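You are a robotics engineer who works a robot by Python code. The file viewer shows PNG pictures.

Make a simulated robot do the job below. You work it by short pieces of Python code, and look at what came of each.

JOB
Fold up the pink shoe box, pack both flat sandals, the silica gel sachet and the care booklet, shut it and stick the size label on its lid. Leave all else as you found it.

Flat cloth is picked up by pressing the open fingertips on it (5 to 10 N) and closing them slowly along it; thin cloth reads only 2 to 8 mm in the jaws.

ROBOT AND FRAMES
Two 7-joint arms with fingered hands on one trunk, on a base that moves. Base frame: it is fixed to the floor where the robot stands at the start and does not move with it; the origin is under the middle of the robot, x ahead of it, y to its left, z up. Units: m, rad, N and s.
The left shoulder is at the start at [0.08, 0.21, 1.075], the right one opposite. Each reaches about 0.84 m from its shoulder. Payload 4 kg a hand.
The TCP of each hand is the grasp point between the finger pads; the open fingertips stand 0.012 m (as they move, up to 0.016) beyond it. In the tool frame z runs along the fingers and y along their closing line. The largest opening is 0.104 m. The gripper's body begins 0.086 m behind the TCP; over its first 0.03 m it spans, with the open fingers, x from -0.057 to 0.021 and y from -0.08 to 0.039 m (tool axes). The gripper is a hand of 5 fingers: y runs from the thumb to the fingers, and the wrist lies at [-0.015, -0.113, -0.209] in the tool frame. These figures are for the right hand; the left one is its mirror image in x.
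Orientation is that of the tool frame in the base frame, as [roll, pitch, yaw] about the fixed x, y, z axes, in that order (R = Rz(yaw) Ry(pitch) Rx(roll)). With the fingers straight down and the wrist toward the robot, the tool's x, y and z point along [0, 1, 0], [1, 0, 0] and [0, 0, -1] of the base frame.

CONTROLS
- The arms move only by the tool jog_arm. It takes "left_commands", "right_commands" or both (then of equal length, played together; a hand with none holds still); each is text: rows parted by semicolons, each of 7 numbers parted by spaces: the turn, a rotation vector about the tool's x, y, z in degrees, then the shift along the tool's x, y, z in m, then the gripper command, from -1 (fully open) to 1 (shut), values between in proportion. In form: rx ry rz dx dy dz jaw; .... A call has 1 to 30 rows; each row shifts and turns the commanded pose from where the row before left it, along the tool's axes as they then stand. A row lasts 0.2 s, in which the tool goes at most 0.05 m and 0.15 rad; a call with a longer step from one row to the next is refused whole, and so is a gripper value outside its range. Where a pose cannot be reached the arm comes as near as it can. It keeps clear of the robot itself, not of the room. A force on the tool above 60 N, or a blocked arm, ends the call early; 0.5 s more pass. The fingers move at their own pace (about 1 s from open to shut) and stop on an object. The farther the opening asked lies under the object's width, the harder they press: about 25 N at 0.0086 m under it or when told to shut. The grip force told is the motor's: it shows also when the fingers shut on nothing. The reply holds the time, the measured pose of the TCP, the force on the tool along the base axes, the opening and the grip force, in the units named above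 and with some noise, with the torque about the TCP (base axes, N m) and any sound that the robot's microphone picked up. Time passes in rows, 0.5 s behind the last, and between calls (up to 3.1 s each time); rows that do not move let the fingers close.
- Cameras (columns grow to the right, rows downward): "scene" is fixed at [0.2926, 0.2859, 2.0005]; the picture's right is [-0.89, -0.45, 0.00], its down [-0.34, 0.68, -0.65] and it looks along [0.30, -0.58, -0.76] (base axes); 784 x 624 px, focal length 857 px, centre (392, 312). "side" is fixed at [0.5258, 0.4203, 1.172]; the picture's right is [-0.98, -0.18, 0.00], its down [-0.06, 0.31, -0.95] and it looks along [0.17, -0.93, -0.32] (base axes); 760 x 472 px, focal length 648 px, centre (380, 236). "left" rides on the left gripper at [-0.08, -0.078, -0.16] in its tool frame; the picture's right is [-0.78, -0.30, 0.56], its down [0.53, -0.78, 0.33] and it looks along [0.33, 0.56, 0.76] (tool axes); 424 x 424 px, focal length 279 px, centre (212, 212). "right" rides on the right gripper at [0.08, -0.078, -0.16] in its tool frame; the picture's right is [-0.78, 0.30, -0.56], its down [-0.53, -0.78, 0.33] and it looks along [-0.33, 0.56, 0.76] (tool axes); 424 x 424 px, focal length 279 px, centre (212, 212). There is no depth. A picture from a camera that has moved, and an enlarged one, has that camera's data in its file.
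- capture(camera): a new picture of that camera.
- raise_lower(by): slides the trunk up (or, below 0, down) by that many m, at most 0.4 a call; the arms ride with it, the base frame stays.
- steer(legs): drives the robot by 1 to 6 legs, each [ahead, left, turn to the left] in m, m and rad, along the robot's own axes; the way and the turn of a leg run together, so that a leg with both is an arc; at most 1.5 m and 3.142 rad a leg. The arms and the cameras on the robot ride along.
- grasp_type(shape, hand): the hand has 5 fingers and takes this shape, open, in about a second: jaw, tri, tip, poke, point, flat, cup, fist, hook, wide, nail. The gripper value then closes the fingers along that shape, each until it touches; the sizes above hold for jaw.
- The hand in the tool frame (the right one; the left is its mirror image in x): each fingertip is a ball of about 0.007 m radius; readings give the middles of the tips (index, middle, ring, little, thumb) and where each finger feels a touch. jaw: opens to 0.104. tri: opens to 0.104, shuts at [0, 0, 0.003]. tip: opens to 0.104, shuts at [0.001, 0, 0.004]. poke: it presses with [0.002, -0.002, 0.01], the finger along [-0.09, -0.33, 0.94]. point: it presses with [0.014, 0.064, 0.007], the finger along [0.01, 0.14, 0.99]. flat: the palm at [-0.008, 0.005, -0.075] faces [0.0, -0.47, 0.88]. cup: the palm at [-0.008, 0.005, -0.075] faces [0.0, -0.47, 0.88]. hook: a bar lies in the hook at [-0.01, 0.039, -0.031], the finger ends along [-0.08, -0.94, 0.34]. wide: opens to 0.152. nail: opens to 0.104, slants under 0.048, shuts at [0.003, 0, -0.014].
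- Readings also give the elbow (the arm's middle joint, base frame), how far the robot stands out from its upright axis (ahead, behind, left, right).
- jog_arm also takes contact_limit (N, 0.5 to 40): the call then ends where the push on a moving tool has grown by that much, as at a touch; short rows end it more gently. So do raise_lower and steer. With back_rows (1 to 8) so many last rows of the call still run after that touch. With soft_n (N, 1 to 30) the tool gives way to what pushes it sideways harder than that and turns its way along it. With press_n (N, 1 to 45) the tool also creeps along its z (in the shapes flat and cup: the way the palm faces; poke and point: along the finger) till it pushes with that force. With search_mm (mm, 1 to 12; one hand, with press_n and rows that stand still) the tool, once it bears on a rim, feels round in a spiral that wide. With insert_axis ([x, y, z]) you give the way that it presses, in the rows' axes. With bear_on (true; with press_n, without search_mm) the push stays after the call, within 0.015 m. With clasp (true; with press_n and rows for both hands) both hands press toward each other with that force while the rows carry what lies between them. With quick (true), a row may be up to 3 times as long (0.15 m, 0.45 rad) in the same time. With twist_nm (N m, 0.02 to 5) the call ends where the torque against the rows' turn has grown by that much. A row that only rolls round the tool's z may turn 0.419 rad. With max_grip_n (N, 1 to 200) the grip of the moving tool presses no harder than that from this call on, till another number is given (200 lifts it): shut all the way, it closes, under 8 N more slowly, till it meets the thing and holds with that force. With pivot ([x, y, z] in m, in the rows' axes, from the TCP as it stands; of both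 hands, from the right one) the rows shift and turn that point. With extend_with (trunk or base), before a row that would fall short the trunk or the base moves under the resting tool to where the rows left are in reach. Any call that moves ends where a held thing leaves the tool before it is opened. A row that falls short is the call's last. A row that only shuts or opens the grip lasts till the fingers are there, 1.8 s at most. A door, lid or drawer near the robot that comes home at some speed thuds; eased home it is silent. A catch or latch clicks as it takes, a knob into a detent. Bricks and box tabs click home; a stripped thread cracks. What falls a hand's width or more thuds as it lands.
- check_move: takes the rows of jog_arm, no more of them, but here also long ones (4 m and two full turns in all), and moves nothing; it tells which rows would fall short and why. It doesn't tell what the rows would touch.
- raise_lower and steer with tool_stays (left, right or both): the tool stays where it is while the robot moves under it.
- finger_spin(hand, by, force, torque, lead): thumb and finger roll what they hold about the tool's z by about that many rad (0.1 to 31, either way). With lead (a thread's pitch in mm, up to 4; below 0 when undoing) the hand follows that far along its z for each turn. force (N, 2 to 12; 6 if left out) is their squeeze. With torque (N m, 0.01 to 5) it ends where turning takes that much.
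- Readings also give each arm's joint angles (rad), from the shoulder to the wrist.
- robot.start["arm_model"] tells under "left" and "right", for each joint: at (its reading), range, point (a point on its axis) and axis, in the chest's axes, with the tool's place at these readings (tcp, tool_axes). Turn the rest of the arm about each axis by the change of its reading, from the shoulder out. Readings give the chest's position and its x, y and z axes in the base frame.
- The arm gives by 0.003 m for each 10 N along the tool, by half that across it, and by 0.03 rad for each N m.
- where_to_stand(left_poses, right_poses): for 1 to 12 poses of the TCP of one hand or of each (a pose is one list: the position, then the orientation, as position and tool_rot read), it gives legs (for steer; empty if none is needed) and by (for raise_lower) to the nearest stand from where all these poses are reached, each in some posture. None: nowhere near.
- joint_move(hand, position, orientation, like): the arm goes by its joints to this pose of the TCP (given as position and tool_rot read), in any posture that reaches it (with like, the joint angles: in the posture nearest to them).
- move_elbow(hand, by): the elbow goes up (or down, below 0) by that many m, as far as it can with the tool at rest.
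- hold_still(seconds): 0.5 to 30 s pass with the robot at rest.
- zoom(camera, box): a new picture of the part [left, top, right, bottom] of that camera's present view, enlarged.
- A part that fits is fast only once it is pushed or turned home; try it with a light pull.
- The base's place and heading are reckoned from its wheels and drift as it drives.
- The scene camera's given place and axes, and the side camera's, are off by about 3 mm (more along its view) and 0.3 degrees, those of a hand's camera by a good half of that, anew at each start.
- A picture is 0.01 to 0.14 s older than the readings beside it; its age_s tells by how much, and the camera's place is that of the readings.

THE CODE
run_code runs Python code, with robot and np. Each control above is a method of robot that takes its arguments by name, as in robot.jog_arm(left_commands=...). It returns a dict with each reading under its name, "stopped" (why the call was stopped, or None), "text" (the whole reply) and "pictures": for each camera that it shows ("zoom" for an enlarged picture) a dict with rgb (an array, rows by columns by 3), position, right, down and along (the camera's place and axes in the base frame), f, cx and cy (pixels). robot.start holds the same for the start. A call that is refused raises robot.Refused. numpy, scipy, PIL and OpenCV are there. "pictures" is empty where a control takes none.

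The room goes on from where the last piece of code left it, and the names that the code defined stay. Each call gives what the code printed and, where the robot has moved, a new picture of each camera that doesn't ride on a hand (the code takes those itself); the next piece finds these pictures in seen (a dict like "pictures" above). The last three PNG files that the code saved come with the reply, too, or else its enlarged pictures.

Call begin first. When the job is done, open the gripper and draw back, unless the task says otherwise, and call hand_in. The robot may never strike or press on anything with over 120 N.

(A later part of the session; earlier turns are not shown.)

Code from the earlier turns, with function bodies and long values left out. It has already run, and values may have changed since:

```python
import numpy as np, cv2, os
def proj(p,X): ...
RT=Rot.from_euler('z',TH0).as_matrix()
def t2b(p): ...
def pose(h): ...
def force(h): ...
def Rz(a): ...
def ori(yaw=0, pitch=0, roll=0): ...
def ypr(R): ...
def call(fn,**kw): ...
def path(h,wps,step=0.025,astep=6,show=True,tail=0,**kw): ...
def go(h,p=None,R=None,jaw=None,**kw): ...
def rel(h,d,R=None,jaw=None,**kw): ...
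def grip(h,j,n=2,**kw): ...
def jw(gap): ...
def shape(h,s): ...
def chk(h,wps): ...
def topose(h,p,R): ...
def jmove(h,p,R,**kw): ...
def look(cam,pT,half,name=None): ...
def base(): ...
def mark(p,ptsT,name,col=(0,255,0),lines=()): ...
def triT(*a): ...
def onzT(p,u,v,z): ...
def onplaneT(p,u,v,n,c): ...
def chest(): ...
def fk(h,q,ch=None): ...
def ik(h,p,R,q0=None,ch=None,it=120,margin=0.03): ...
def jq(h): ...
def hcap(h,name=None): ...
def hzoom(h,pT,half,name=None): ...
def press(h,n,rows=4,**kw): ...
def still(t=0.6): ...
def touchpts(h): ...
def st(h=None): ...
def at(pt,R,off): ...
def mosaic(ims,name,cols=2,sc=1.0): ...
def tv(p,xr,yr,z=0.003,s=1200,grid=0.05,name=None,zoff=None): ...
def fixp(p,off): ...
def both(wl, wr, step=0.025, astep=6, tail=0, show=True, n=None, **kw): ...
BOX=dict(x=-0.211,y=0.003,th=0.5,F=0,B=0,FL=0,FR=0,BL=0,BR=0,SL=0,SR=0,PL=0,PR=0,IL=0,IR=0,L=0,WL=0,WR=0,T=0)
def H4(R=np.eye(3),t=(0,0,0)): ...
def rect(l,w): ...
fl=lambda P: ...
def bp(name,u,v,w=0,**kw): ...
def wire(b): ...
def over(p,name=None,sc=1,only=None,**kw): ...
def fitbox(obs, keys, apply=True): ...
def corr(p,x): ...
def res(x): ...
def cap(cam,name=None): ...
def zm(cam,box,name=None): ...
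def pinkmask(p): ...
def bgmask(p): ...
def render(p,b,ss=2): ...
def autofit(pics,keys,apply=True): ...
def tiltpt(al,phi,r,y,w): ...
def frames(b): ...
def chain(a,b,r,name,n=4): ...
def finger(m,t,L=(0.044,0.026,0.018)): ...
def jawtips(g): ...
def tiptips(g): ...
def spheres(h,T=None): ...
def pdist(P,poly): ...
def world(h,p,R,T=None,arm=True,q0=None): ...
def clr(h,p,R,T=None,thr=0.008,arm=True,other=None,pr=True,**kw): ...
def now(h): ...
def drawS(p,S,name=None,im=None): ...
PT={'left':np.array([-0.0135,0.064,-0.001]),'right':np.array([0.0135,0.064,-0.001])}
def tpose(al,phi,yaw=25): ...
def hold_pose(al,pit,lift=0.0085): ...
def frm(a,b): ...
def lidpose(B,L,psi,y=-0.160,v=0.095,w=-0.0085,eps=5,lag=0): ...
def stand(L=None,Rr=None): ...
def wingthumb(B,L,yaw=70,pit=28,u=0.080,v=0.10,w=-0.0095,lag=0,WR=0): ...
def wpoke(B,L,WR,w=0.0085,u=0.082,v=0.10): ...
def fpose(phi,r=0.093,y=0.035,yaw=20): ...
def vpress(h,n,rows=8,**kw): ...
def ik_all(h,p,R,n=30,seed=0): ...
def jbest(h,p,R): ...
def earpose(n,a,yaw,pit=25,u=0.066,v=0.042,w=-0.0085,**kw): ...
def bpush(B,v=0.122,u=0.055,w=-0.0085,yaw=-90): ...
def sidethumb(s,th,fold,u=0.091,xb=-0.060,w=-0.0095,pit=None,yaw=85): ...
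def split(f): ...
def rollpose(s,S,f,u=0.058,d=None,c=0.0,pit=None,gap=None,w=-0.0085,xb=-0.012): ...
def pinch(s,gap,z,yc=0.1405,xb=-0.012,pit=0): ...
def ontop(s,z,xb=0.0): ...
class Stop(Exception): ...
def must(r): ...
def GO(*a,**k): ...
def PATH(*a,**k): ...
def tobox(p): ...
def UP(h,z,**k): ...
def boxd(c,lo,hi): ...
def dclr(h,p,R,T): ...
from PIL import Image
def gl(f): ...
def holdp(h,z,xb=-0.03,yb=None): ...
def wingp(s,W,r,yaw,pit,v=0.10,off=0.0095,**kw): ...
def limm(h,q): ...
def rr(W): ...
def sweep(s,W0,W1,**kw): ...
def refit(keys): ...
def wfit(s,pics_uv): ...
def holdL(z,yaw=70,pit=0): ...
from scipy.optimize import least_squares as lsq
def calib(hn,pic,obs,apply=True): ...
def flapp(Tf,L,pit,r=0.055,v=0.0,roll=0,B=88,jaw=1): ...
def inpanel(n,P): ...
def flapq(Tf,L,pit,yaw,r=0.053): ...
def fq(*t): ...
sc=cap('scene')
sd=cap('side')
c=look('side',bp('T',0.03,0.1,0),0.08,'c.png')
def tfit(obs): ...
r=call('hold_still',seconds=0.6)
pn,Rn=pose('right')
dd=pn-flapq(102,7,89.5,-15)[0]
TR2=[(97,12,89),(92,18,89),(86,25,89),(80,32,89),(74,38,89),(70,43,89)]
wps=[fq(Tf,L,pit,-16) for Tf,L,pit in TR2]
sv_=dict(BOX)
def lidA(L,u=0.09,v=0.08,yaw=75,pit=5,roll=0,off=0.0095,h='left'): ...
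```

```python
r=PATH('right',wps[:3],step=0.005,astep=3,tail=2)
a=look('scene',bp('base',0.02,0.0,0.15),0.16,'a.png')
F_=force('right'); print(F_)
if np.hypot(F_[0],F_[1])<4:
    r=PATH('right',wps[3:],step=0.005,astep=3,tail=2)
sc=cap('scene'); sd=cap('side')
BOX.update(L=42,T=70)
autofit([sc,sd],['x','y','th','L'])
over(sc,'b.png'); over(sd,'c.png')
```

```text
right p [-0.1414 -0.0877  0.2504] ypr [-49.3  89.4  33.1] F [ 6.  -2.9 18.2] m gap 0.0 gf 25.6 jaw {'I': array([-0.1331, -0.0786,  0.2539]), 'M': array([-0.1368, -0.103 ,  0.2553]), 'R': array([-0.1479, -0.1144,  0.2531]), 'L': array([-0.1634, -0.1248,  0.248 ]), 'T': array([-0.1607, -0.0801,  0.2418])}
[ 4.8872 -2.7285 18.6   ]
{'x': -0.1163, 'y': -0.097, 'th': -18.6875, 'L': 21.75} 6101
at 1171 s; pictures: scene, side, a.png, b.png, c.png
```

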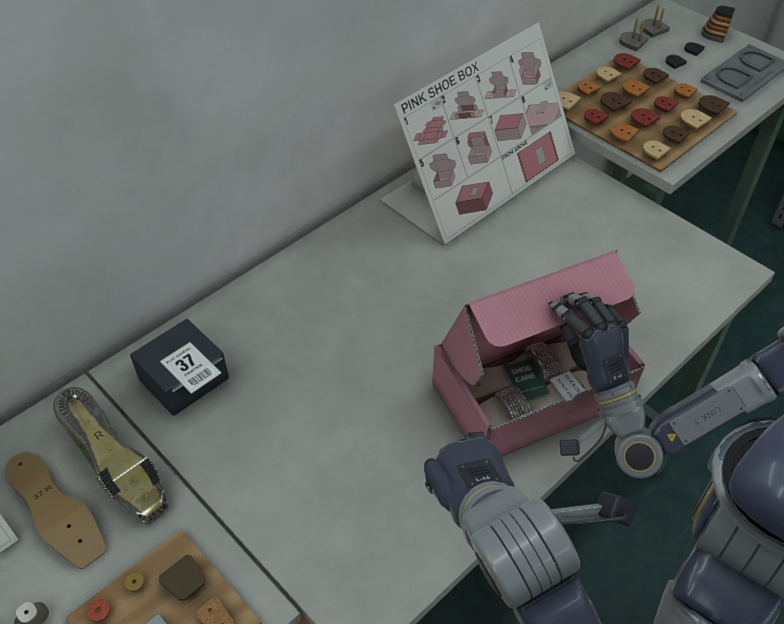

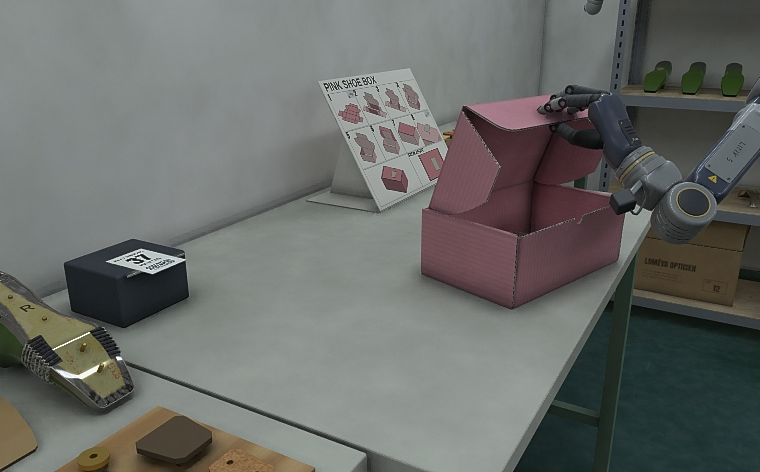

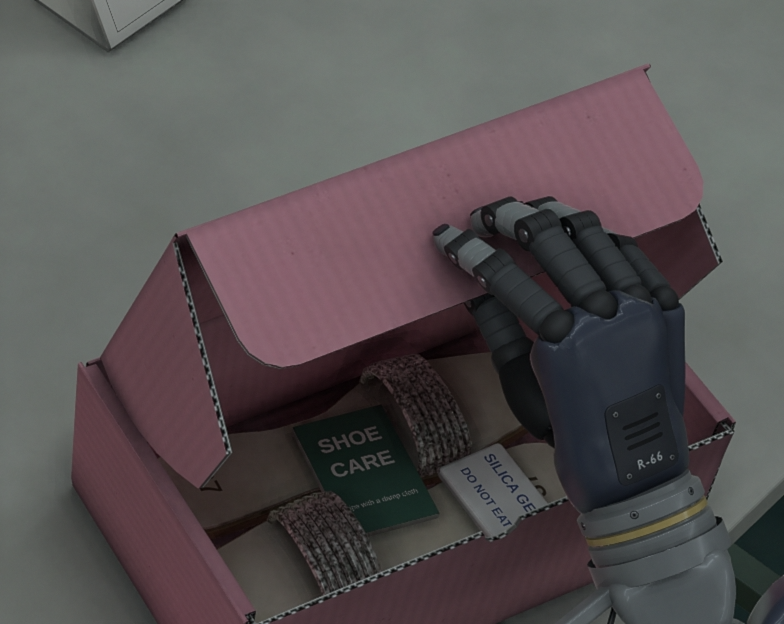

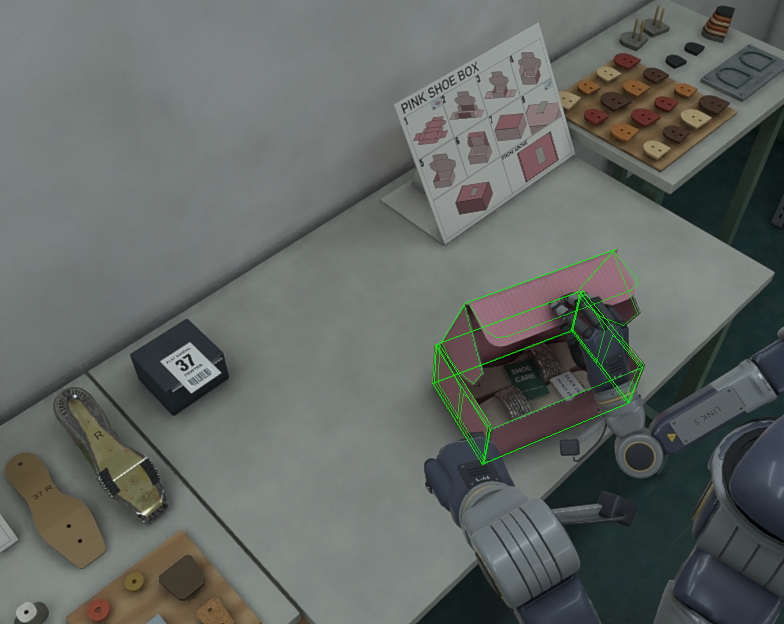

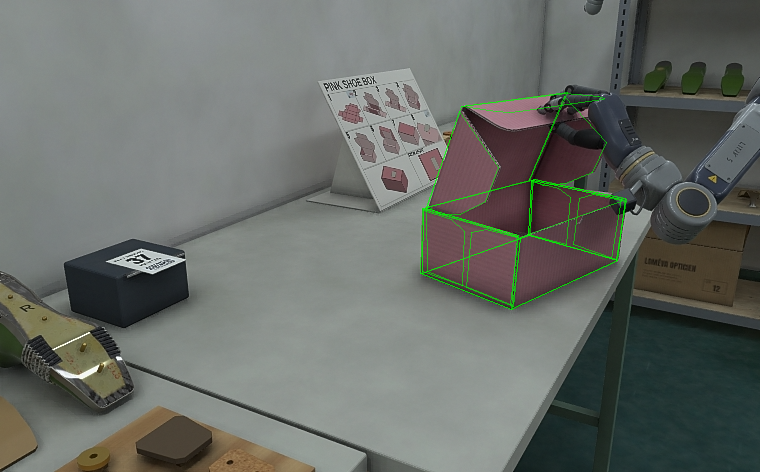

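```python
a=look('side',bp('base',0.05,0.14,0.115),0.035,'a.png')
b=look('scene',bp('base',0.05,0.14,0.115),0.05,'b.png')
h=hcap('right'); c=hzoom('right',bp('base',0.05,-0.135,0.115),0.05); Image.fromarray(c['rgb']).save('c.png')
r=call('hold_still',seconds=0.6); print(r['right_mean force'],r['right_moment'])
```

```text
[0.63, -2.64, 16.39] [-0.38, -0.41, -0.06]
at 1171 s; pictures: scene, side, a.png, b.png, c.png
```

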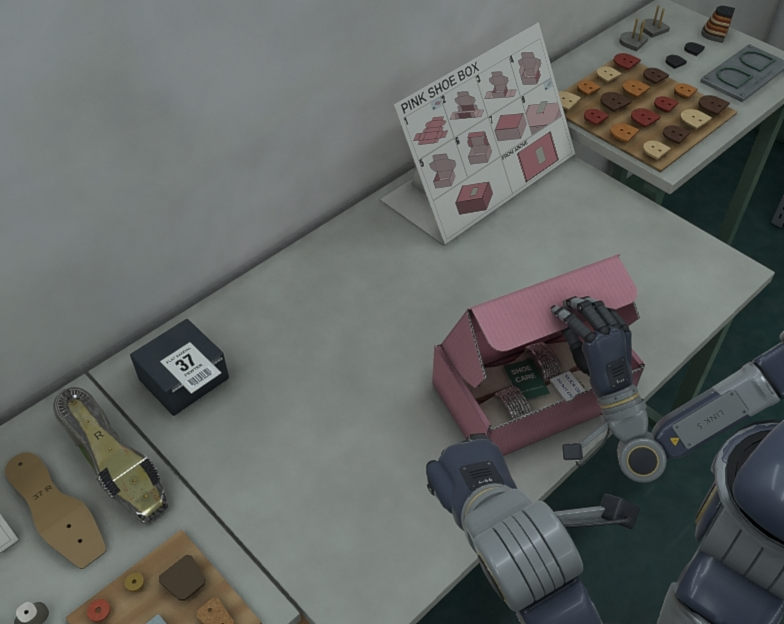

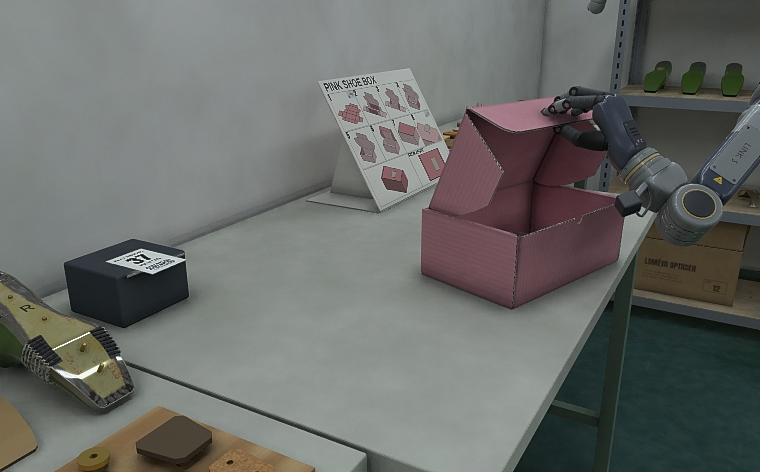

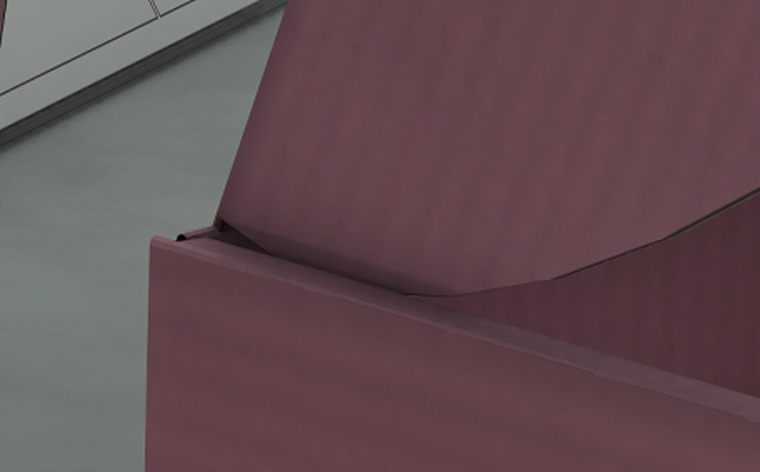

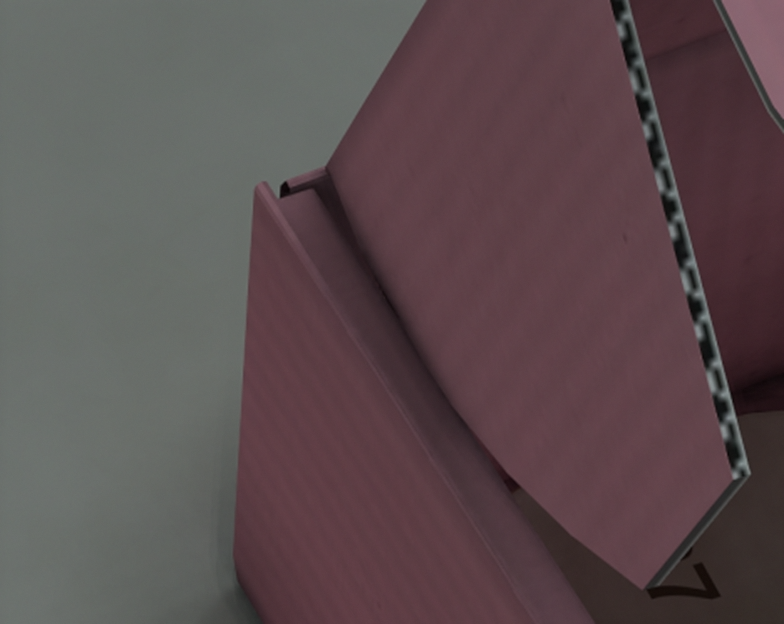

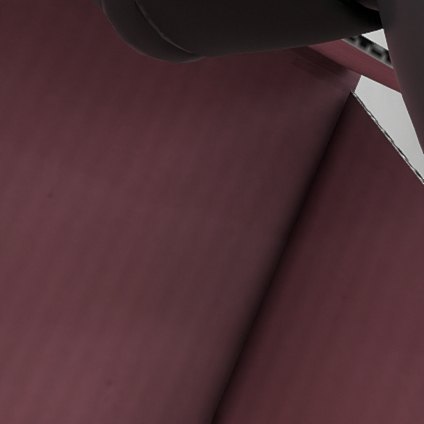

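```python
a=look('side',bp('base',0.05,-0.135,0.115),0.045,'a.png')
b=look('scene',bp('base',0.05,0.14,0.115),0.05,'b.png')
c=look('side',bp('base',0.05,0.14,0.115),0.035,'c.png')
st('right')
```

```text
right p [-0.147  -0.0855  0.2481] ypr [-44.5  89.4  28.5] F [ 1.5 -2.3 16.4] m gap 0.0005 gf 25.0 jaw {'I': array([-0.1387, -0.0763,  0.2518]), 'M': array([-0.1434, -0.1002,  0.2525]), 'R': array([-0.1524, -0.113 ,  0.2501]), 'L': array([-0.1689, -0.1231,  0.2465]), 'T': array([-0.1462, -0.0839,  0.246 ])}
at 1171 s; pictures: a.png, b.png, c.png
```

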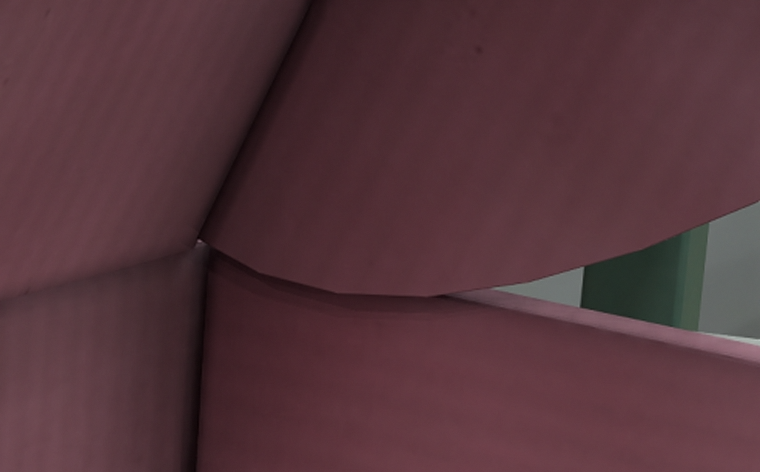

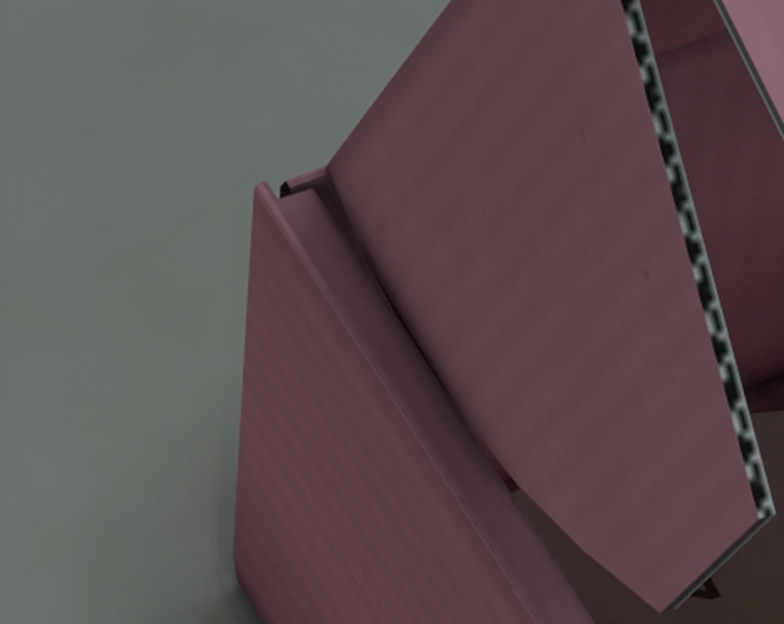

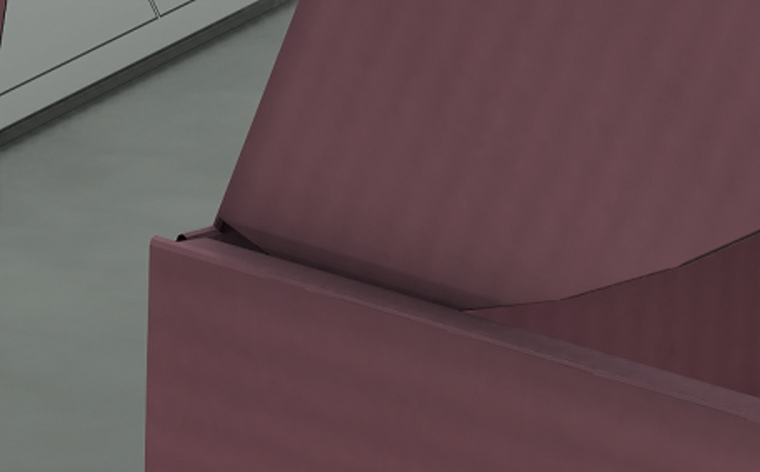

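```python
def lidM():
    r=call('hold_still',seconds=0.5)
    F=RT.T@np.array(r['right_mean force']); M=RT.T@np.array(r['right_moment']); p,_=pose('right')
    ey=Rz(BOX['th'])@np.array([0,1.,0])
    Mh=(M+np.cross(p-bp('L',0,0,0),F))@ey
    return np.round(F,1),round(float(Mh),2),np.round(tobox(p),4)
print(lidM())
a=look('scene',bp('base',0.02,0.12,0.18),0.09,'a.png'); c=look('side',bp('base',0.02,0.0,0.18),0.11,'c.png')
ex=Rz(BOX['th'])@np.array([1.,0,0]); ey=Rz(BOX['th'])@np.array([0,1.,0])
for k in range(3):
    r=call('jog_arm',right_commands=' '.join('%.4f'%v for v in [0,0,0,*(pose('right')[1].T@(0.0025*ex+np.array([0,0,0.002]))),1]))
    print(lidM())
```

```text
(array([-4.3,  0.5, 12.6]), 0.31, array([-0.0336,  0.0035,  0.2473]))
(array([-3.8,  1.3, 11.2]), 0.2, array([-0.0307,  0.0037,  0.249 ]))
(array([-4. ,  0.7, 11.3]), 0.23, array([-0.0286,  0.0031,  0.2517]))
(array([-2.9,  2.2, 10.2]), 0.16, array([-0.0247,  0.0034,  0.2519]))
at 1175 s; pictures: scene, side, a.png, c.png
```

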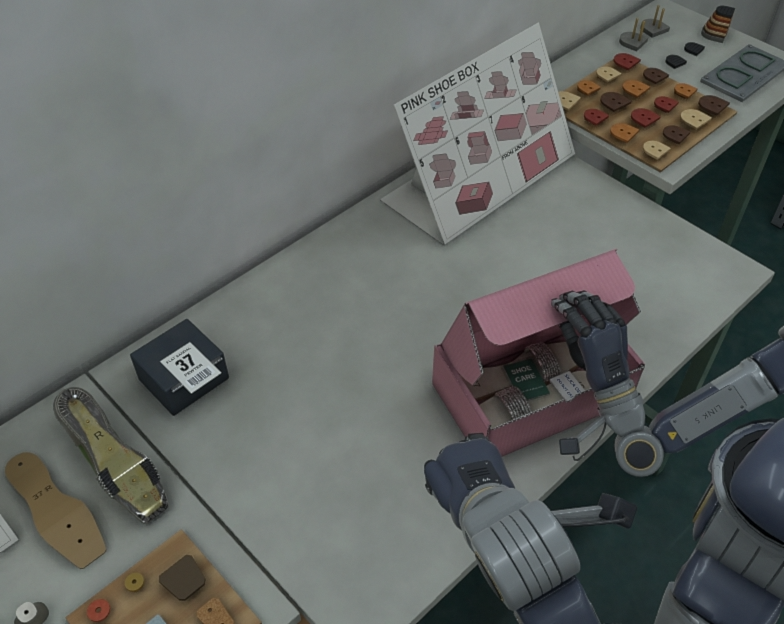

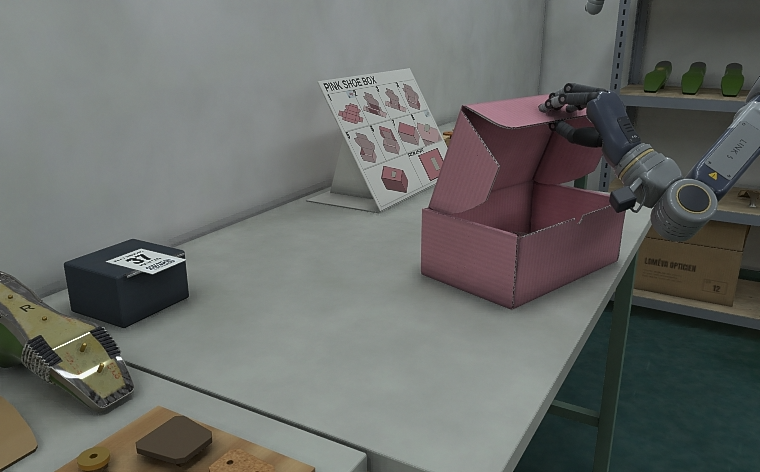

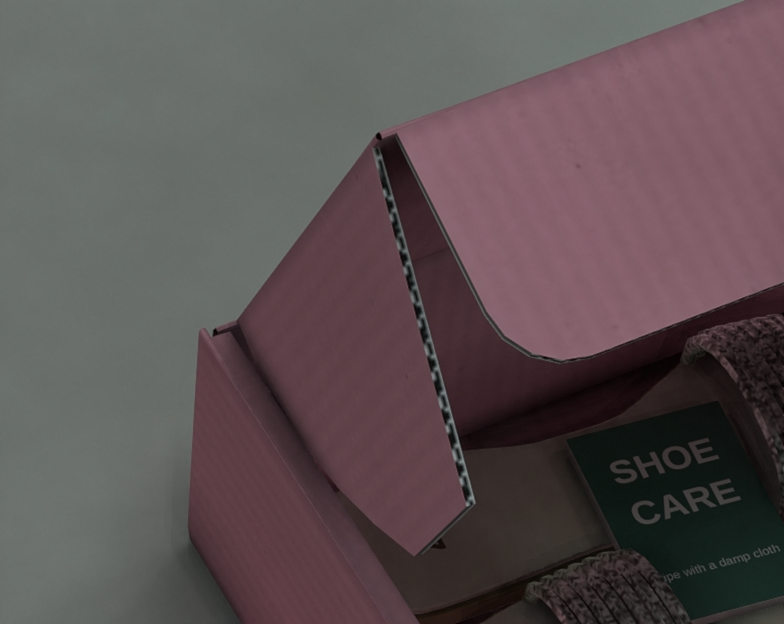

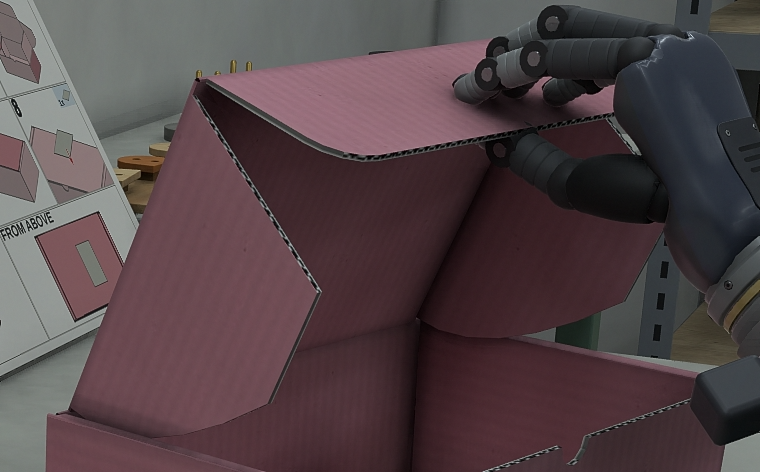

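```python
for Tf,L in [(84,25),(80,29),(76,33),(72,37),(69,41)]:
    r=go('right',*fq(Tf,L,89,-16),step=0.004,tail=1,show=False)
    must(r); m=lidM(); print(L,m)
    if m[1]>0.9: break
sc=cap('scene'); sd=cap('side')
BOX.update(L=L,T=Tf)
autofit([sc,sd],['x','y','th','L'])
over(sc,'b.png'); over(sd,'c.png')
a=look('scene',bp('base',0.02,0.12,0.15),0.09,'a.png')
```

```text
25 (array([ 4.4,  1.2, 12.1]), 1.52, array([-0.0296,  0.0037,  0.2529]))
{'x': -0.1213, 'y': -0.0955, 'th': -18.0625, 'L': 21.5} 6029
at 1177 s; pictures: scene, side, b.png, c.png, a.png
```

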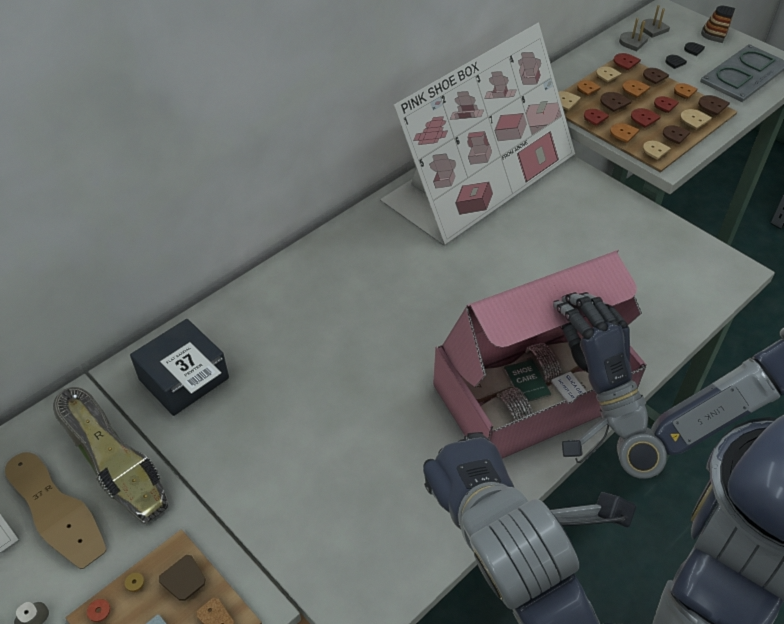

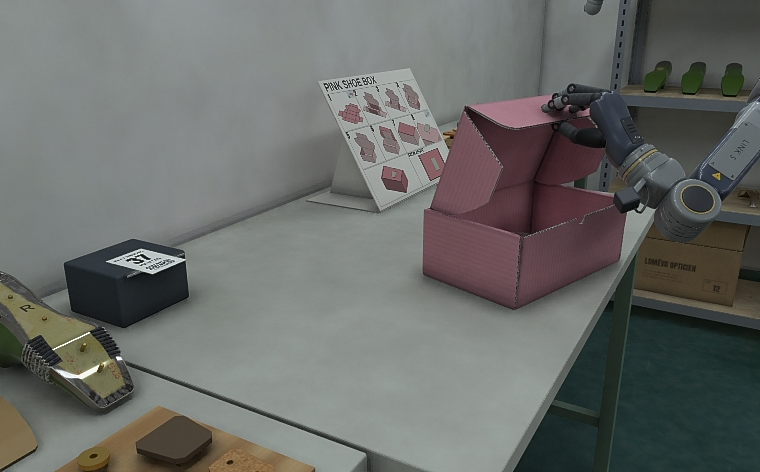

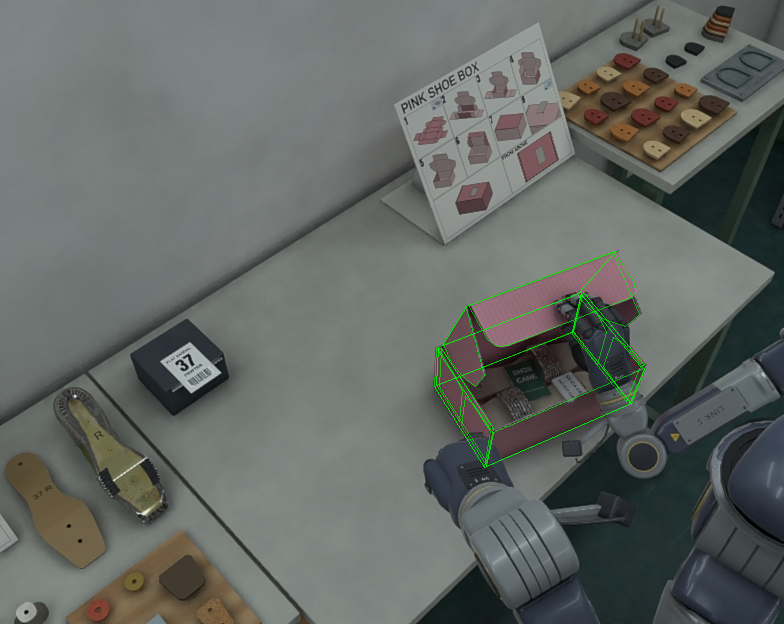

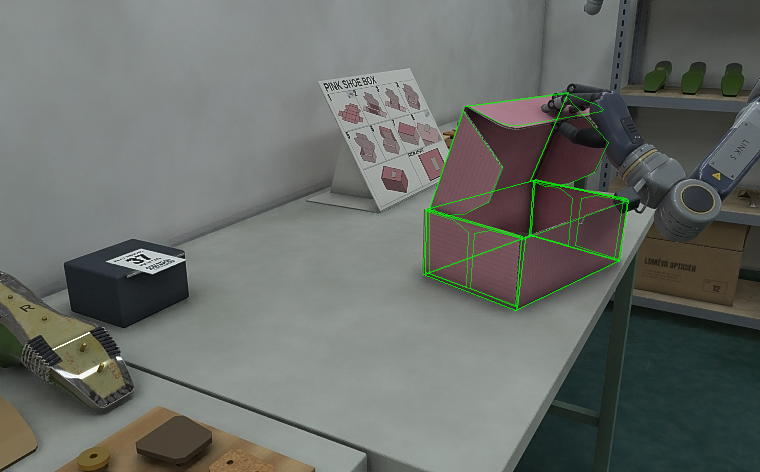

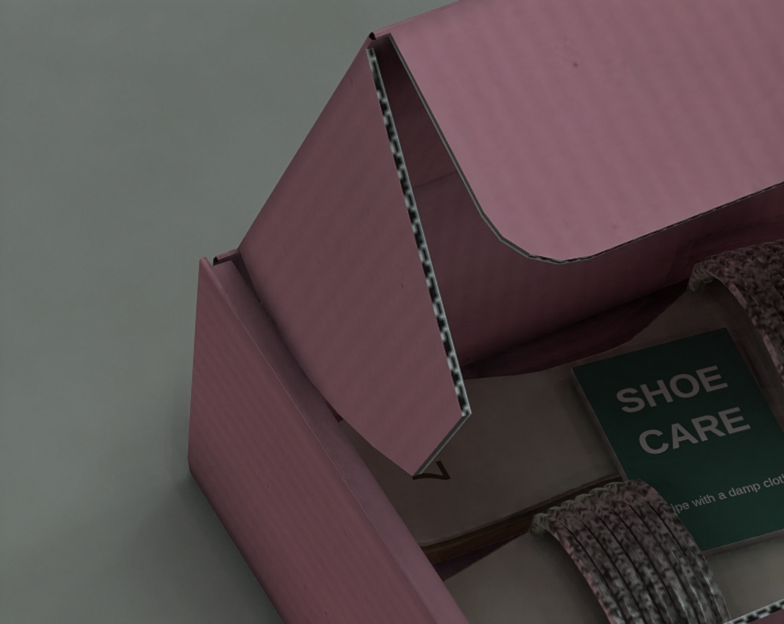

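```python
ex=Rz(BOX['th'])@np.array([1.,0,0]); ey=Rz(BOX['th'])@np.array([0,1.,0])
pw,Rw,_=wingp('L',85,0.07,60,25)
wl=[(np.array([-0.2,0.28,0.28]),ori(-55,20),-1),(pw+0.06*ey,Rw,-1),(pw+0.012*ey,Rw,-1)]
print(chk('left',wl+[wingp('L',130,0.07,60,25)])['text'][:30])
for p,R,j in wl: clr('left',p,R,'point',thr=0.03,other=now('right'))
sv_=dict(BOX); BOX['WL']=130; p,R,_=wingp('L',130,0.07,60,25); clr('left',p,R,'point',thr=0.03,other=now('right')); BOX.update(sv_)
PATH('left',wl,step=0.02,tail=1)
print(lidM())
h=hcap('left','a.png'); over(h,'b.png',sc=2,only=['WL','L','SL','T'])
```

```text
every row is in reach
left fingertips at the last pose, as now bent (base frame): [[0.522, -0.52, 0.961], [0.557, -0.436, 0.984], [0.572, -0.433, 0.986], [0.584, -0.433, 0.991], [0.524, -0.479, 0.971]]
every row is in reach
left fin
l [-0.2   0.28  0.28] [-55.  20.   0.] 
l [-0.065  0.163  0.149] [-78.1  25.   -0. ] 
l [-0.08   0.117  0.149] [-78.1  25.   -0. ] I3/WL:14 I2/WL:22
l [-0.092  0.053  0.152] [-78.1  25.   -0. ] I3/WL:1 I2/WL:7 I1/WL:20 knuck/T:23 I1/T:23
left p [-0.078   0.1171  0.1501] ypr [-77.9  25.1   0.1] F [ 0.1 -0.9 -0.5]  gap 0.0958 gf 0.0 point 
(array([-2.5,  1.4,  8.4]), 0.15, array([-0.0275,  0.0019,  0.2503]))
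at 1183 s; pictures: scene, side, a.png, b.png
```

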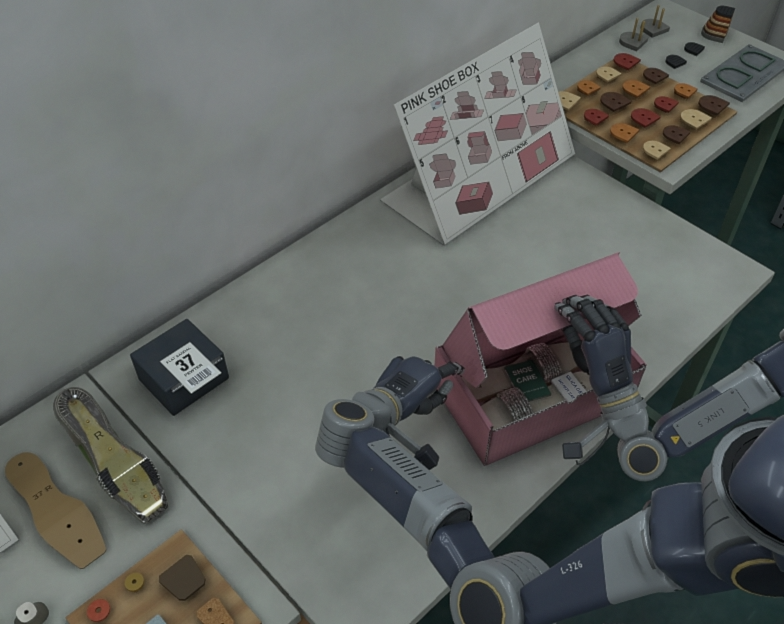

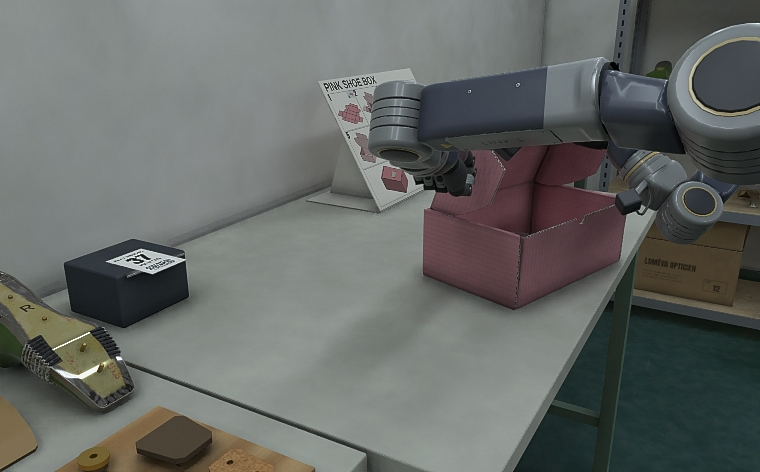

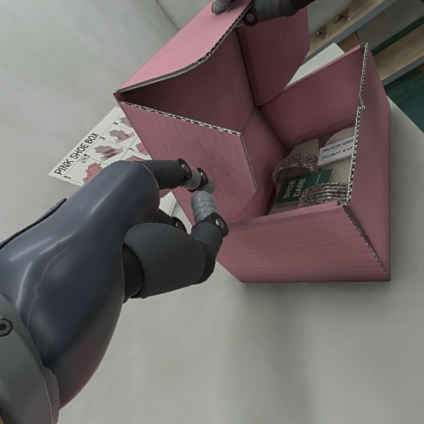

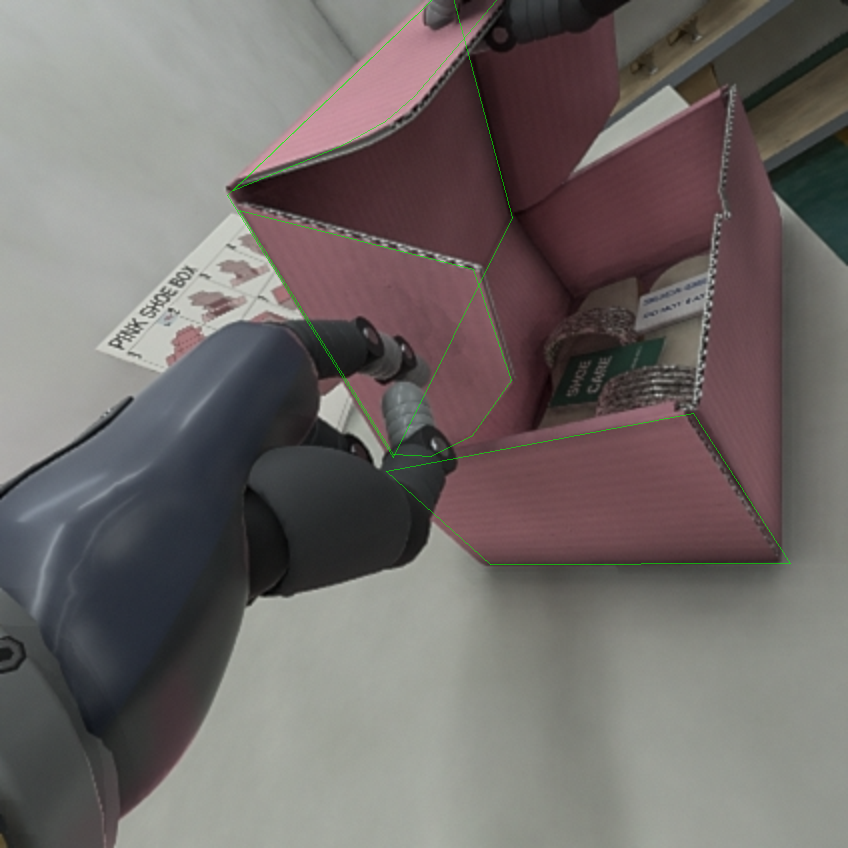

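```python
sc=cap('scene'); sd=cap('side'); BOX['L']=23
wl=[wingp('L',W,0.07,60,25) for W in (88,96,104,112,120,126)]
r=path('left',wl,step=0.005,tail=3)
a=look('scene',bp('WL',0.05,-0.11,0,WL=110),0.09,'a.png')
h=hcap('left','b.png'); print(lidM())
```

```text
left p [-0.0968  0.0566  0.1479] ypr [-78.3  24.7  -0.2] F [-0.1  1.4  0. ] m gap 0.0 gf 0.0 point {'I': array([-0.0929, -0.0093,  0.1717])}
(array([-2.4,  1.8,  8.7]), 0.17, array([-0.0275,  0.0019,  0.2504]))
at 1187 s; pictures: scene, side, a.png, b.png
```

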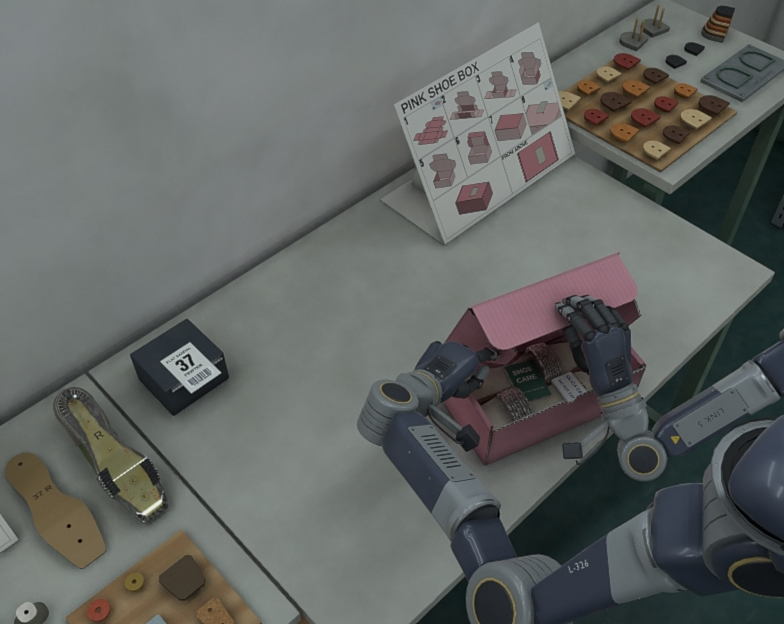

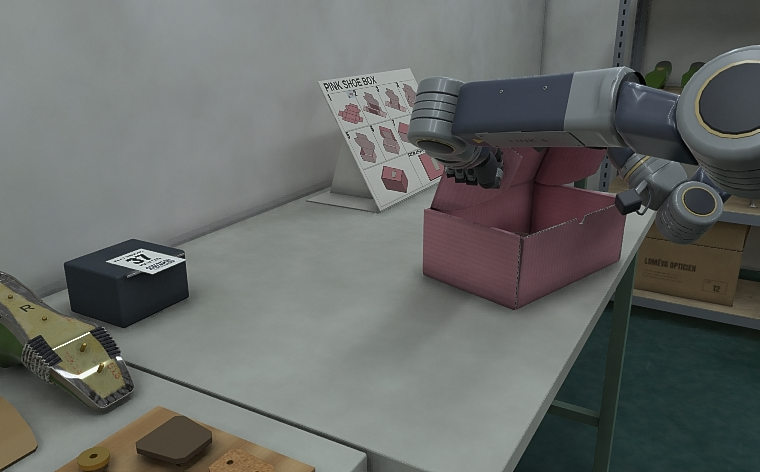

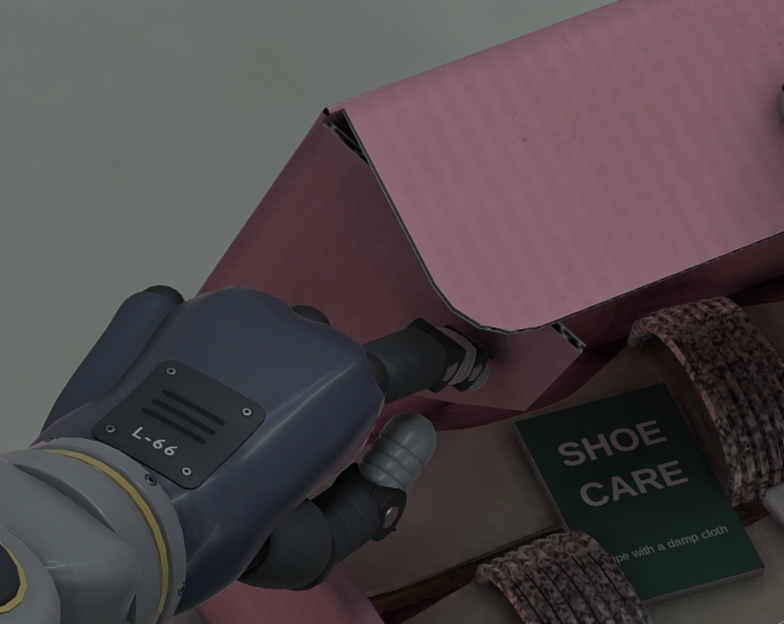

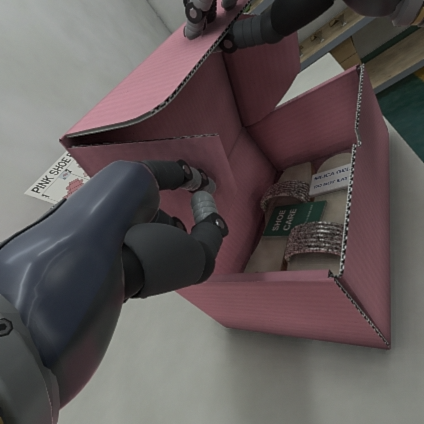

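```python
print(wfit('L',[(a,(0.098,0.131),(583,349)),(a,(0.098,0.075),(524,410)),(a,(0,0.165),(327,123))]))
wl=[wingp('L',W,0.07,60,25) for W in (115,100,88,78)]
r=path('left',wl,step=0.007,tail=3)
a=look('scene',bp('WL',0.05,-0.11,0,WL=110),0.09,'a.png')
h=hcap('left','b.png')
```

```text
(array([124.6672,  23.0711]), array([ 0.1,  2.7,  2.9, -1. , -7. ,  1.2]))
left p [-0.0803  0.1131  0.148 ] ypr [-78.   25.2   0.1] F [-0.1  0.1  0.1] m gap 0.096 gf 0.0 point
at 1190 s; pictures: scene, side, a.png, b.png
```

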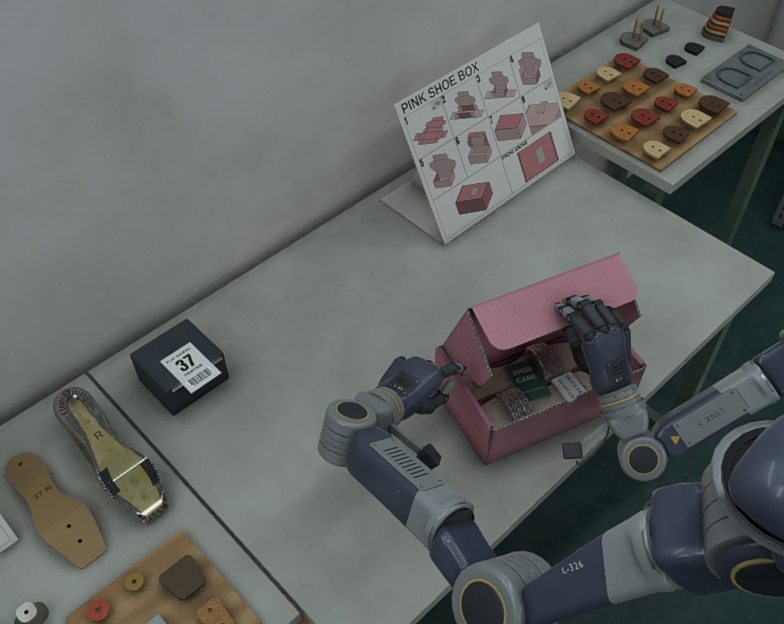

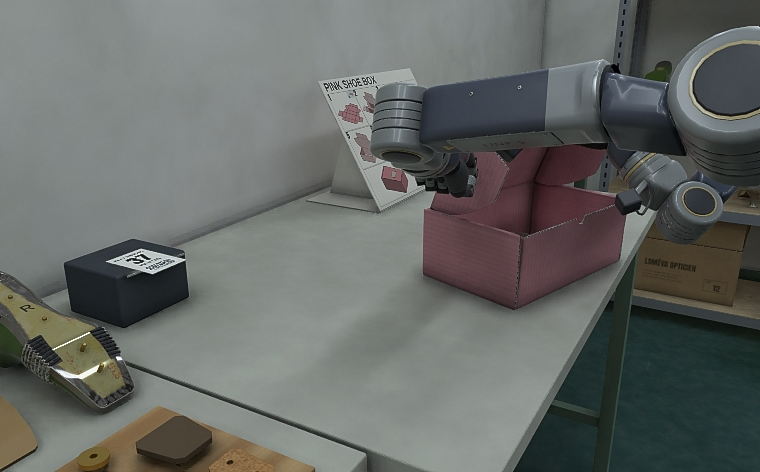

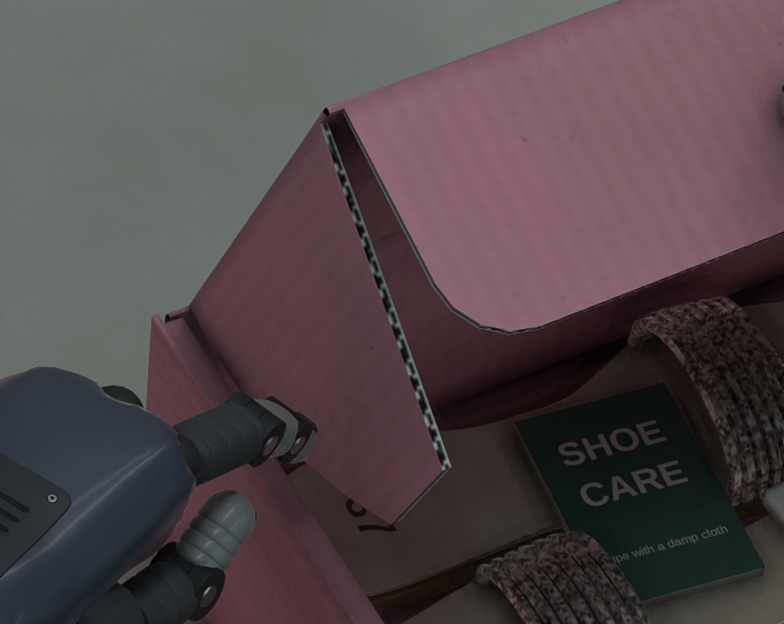

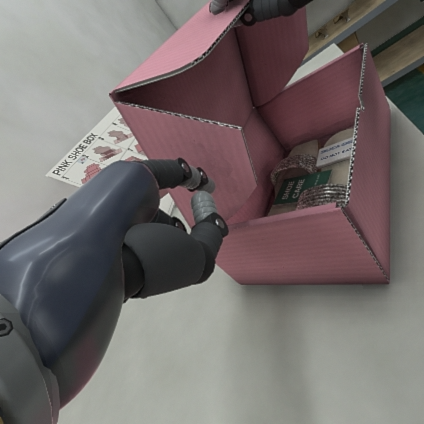

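```python
x,res_=wfit('L',[(a,(0.098,0.131),(447,467)),(a,(0.098,0.075),(392,525)),(a,(0,0.165),(326,124))]); print(x,res_)
BOX.update(WL=x[0],L=x[1])
p,R=pose('left'); GO('left',p+0.05*ey+[0,0,0.02],R,-1)
pn,Rn=pose('right'); print(pn-fq(84,23,89,-16)[0])
for Tf,L in [(82,26),(79,29),(76,33),(72,37),(69,41)]:
    r=go('right',*fq(Tf,L,89,-16),step=0.003,tail=1,show=False)
    must(r); m=lidM(); print(L,m)
    if m[1]>0.9: break
sc=cap('scene'); sd=cap('side')
BOX.update(L=L,T=Tf)
autofit([sc,sd],['x','y','th','L'])
over(sc,'b.png')
h=hcap('left','c.png')
```

```text
[91.5078 22.9844] [-0.9  3.9  2.5 -0.3 -6.4 -0.6]
left p [-0.0637  0.1624  0.1696] ypr [-77.9  25.2  -0. ] F [-0.8 -0.1 -0.4]  gap 0.096 gf 0.0 point 
[ 0.0002 -0.0002 -0.0041]
26 (array([-0.9,  0.6,  6.3]), 0.39, array([-0.0354,  0.003 ,  0.2484]))
29 (array([-0.3,  1.7,  4.5]), 0.27, array([-0.0436,  0.003 ,  0.2452]))
33 (array([-0.8,  2.9,  3.9]), 0.14, array([-0.0519,  0.0019,  0.2411]))
37 (array([-1.2,  2.3,  5.1]), 0.27, array([-0.0655,  0.0028,  0.232 ]))
41 (array([-1.3,  3.1,  4.8]), 0.19, array([-0.0729,  0.0024,  0.2243]))
{'x': -0.1208, 'y': -0.0973, 'th': -17.9375, 'L': 41.0} 3931
at 1199 s; pictures: scene, side, b.png, c.png
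```

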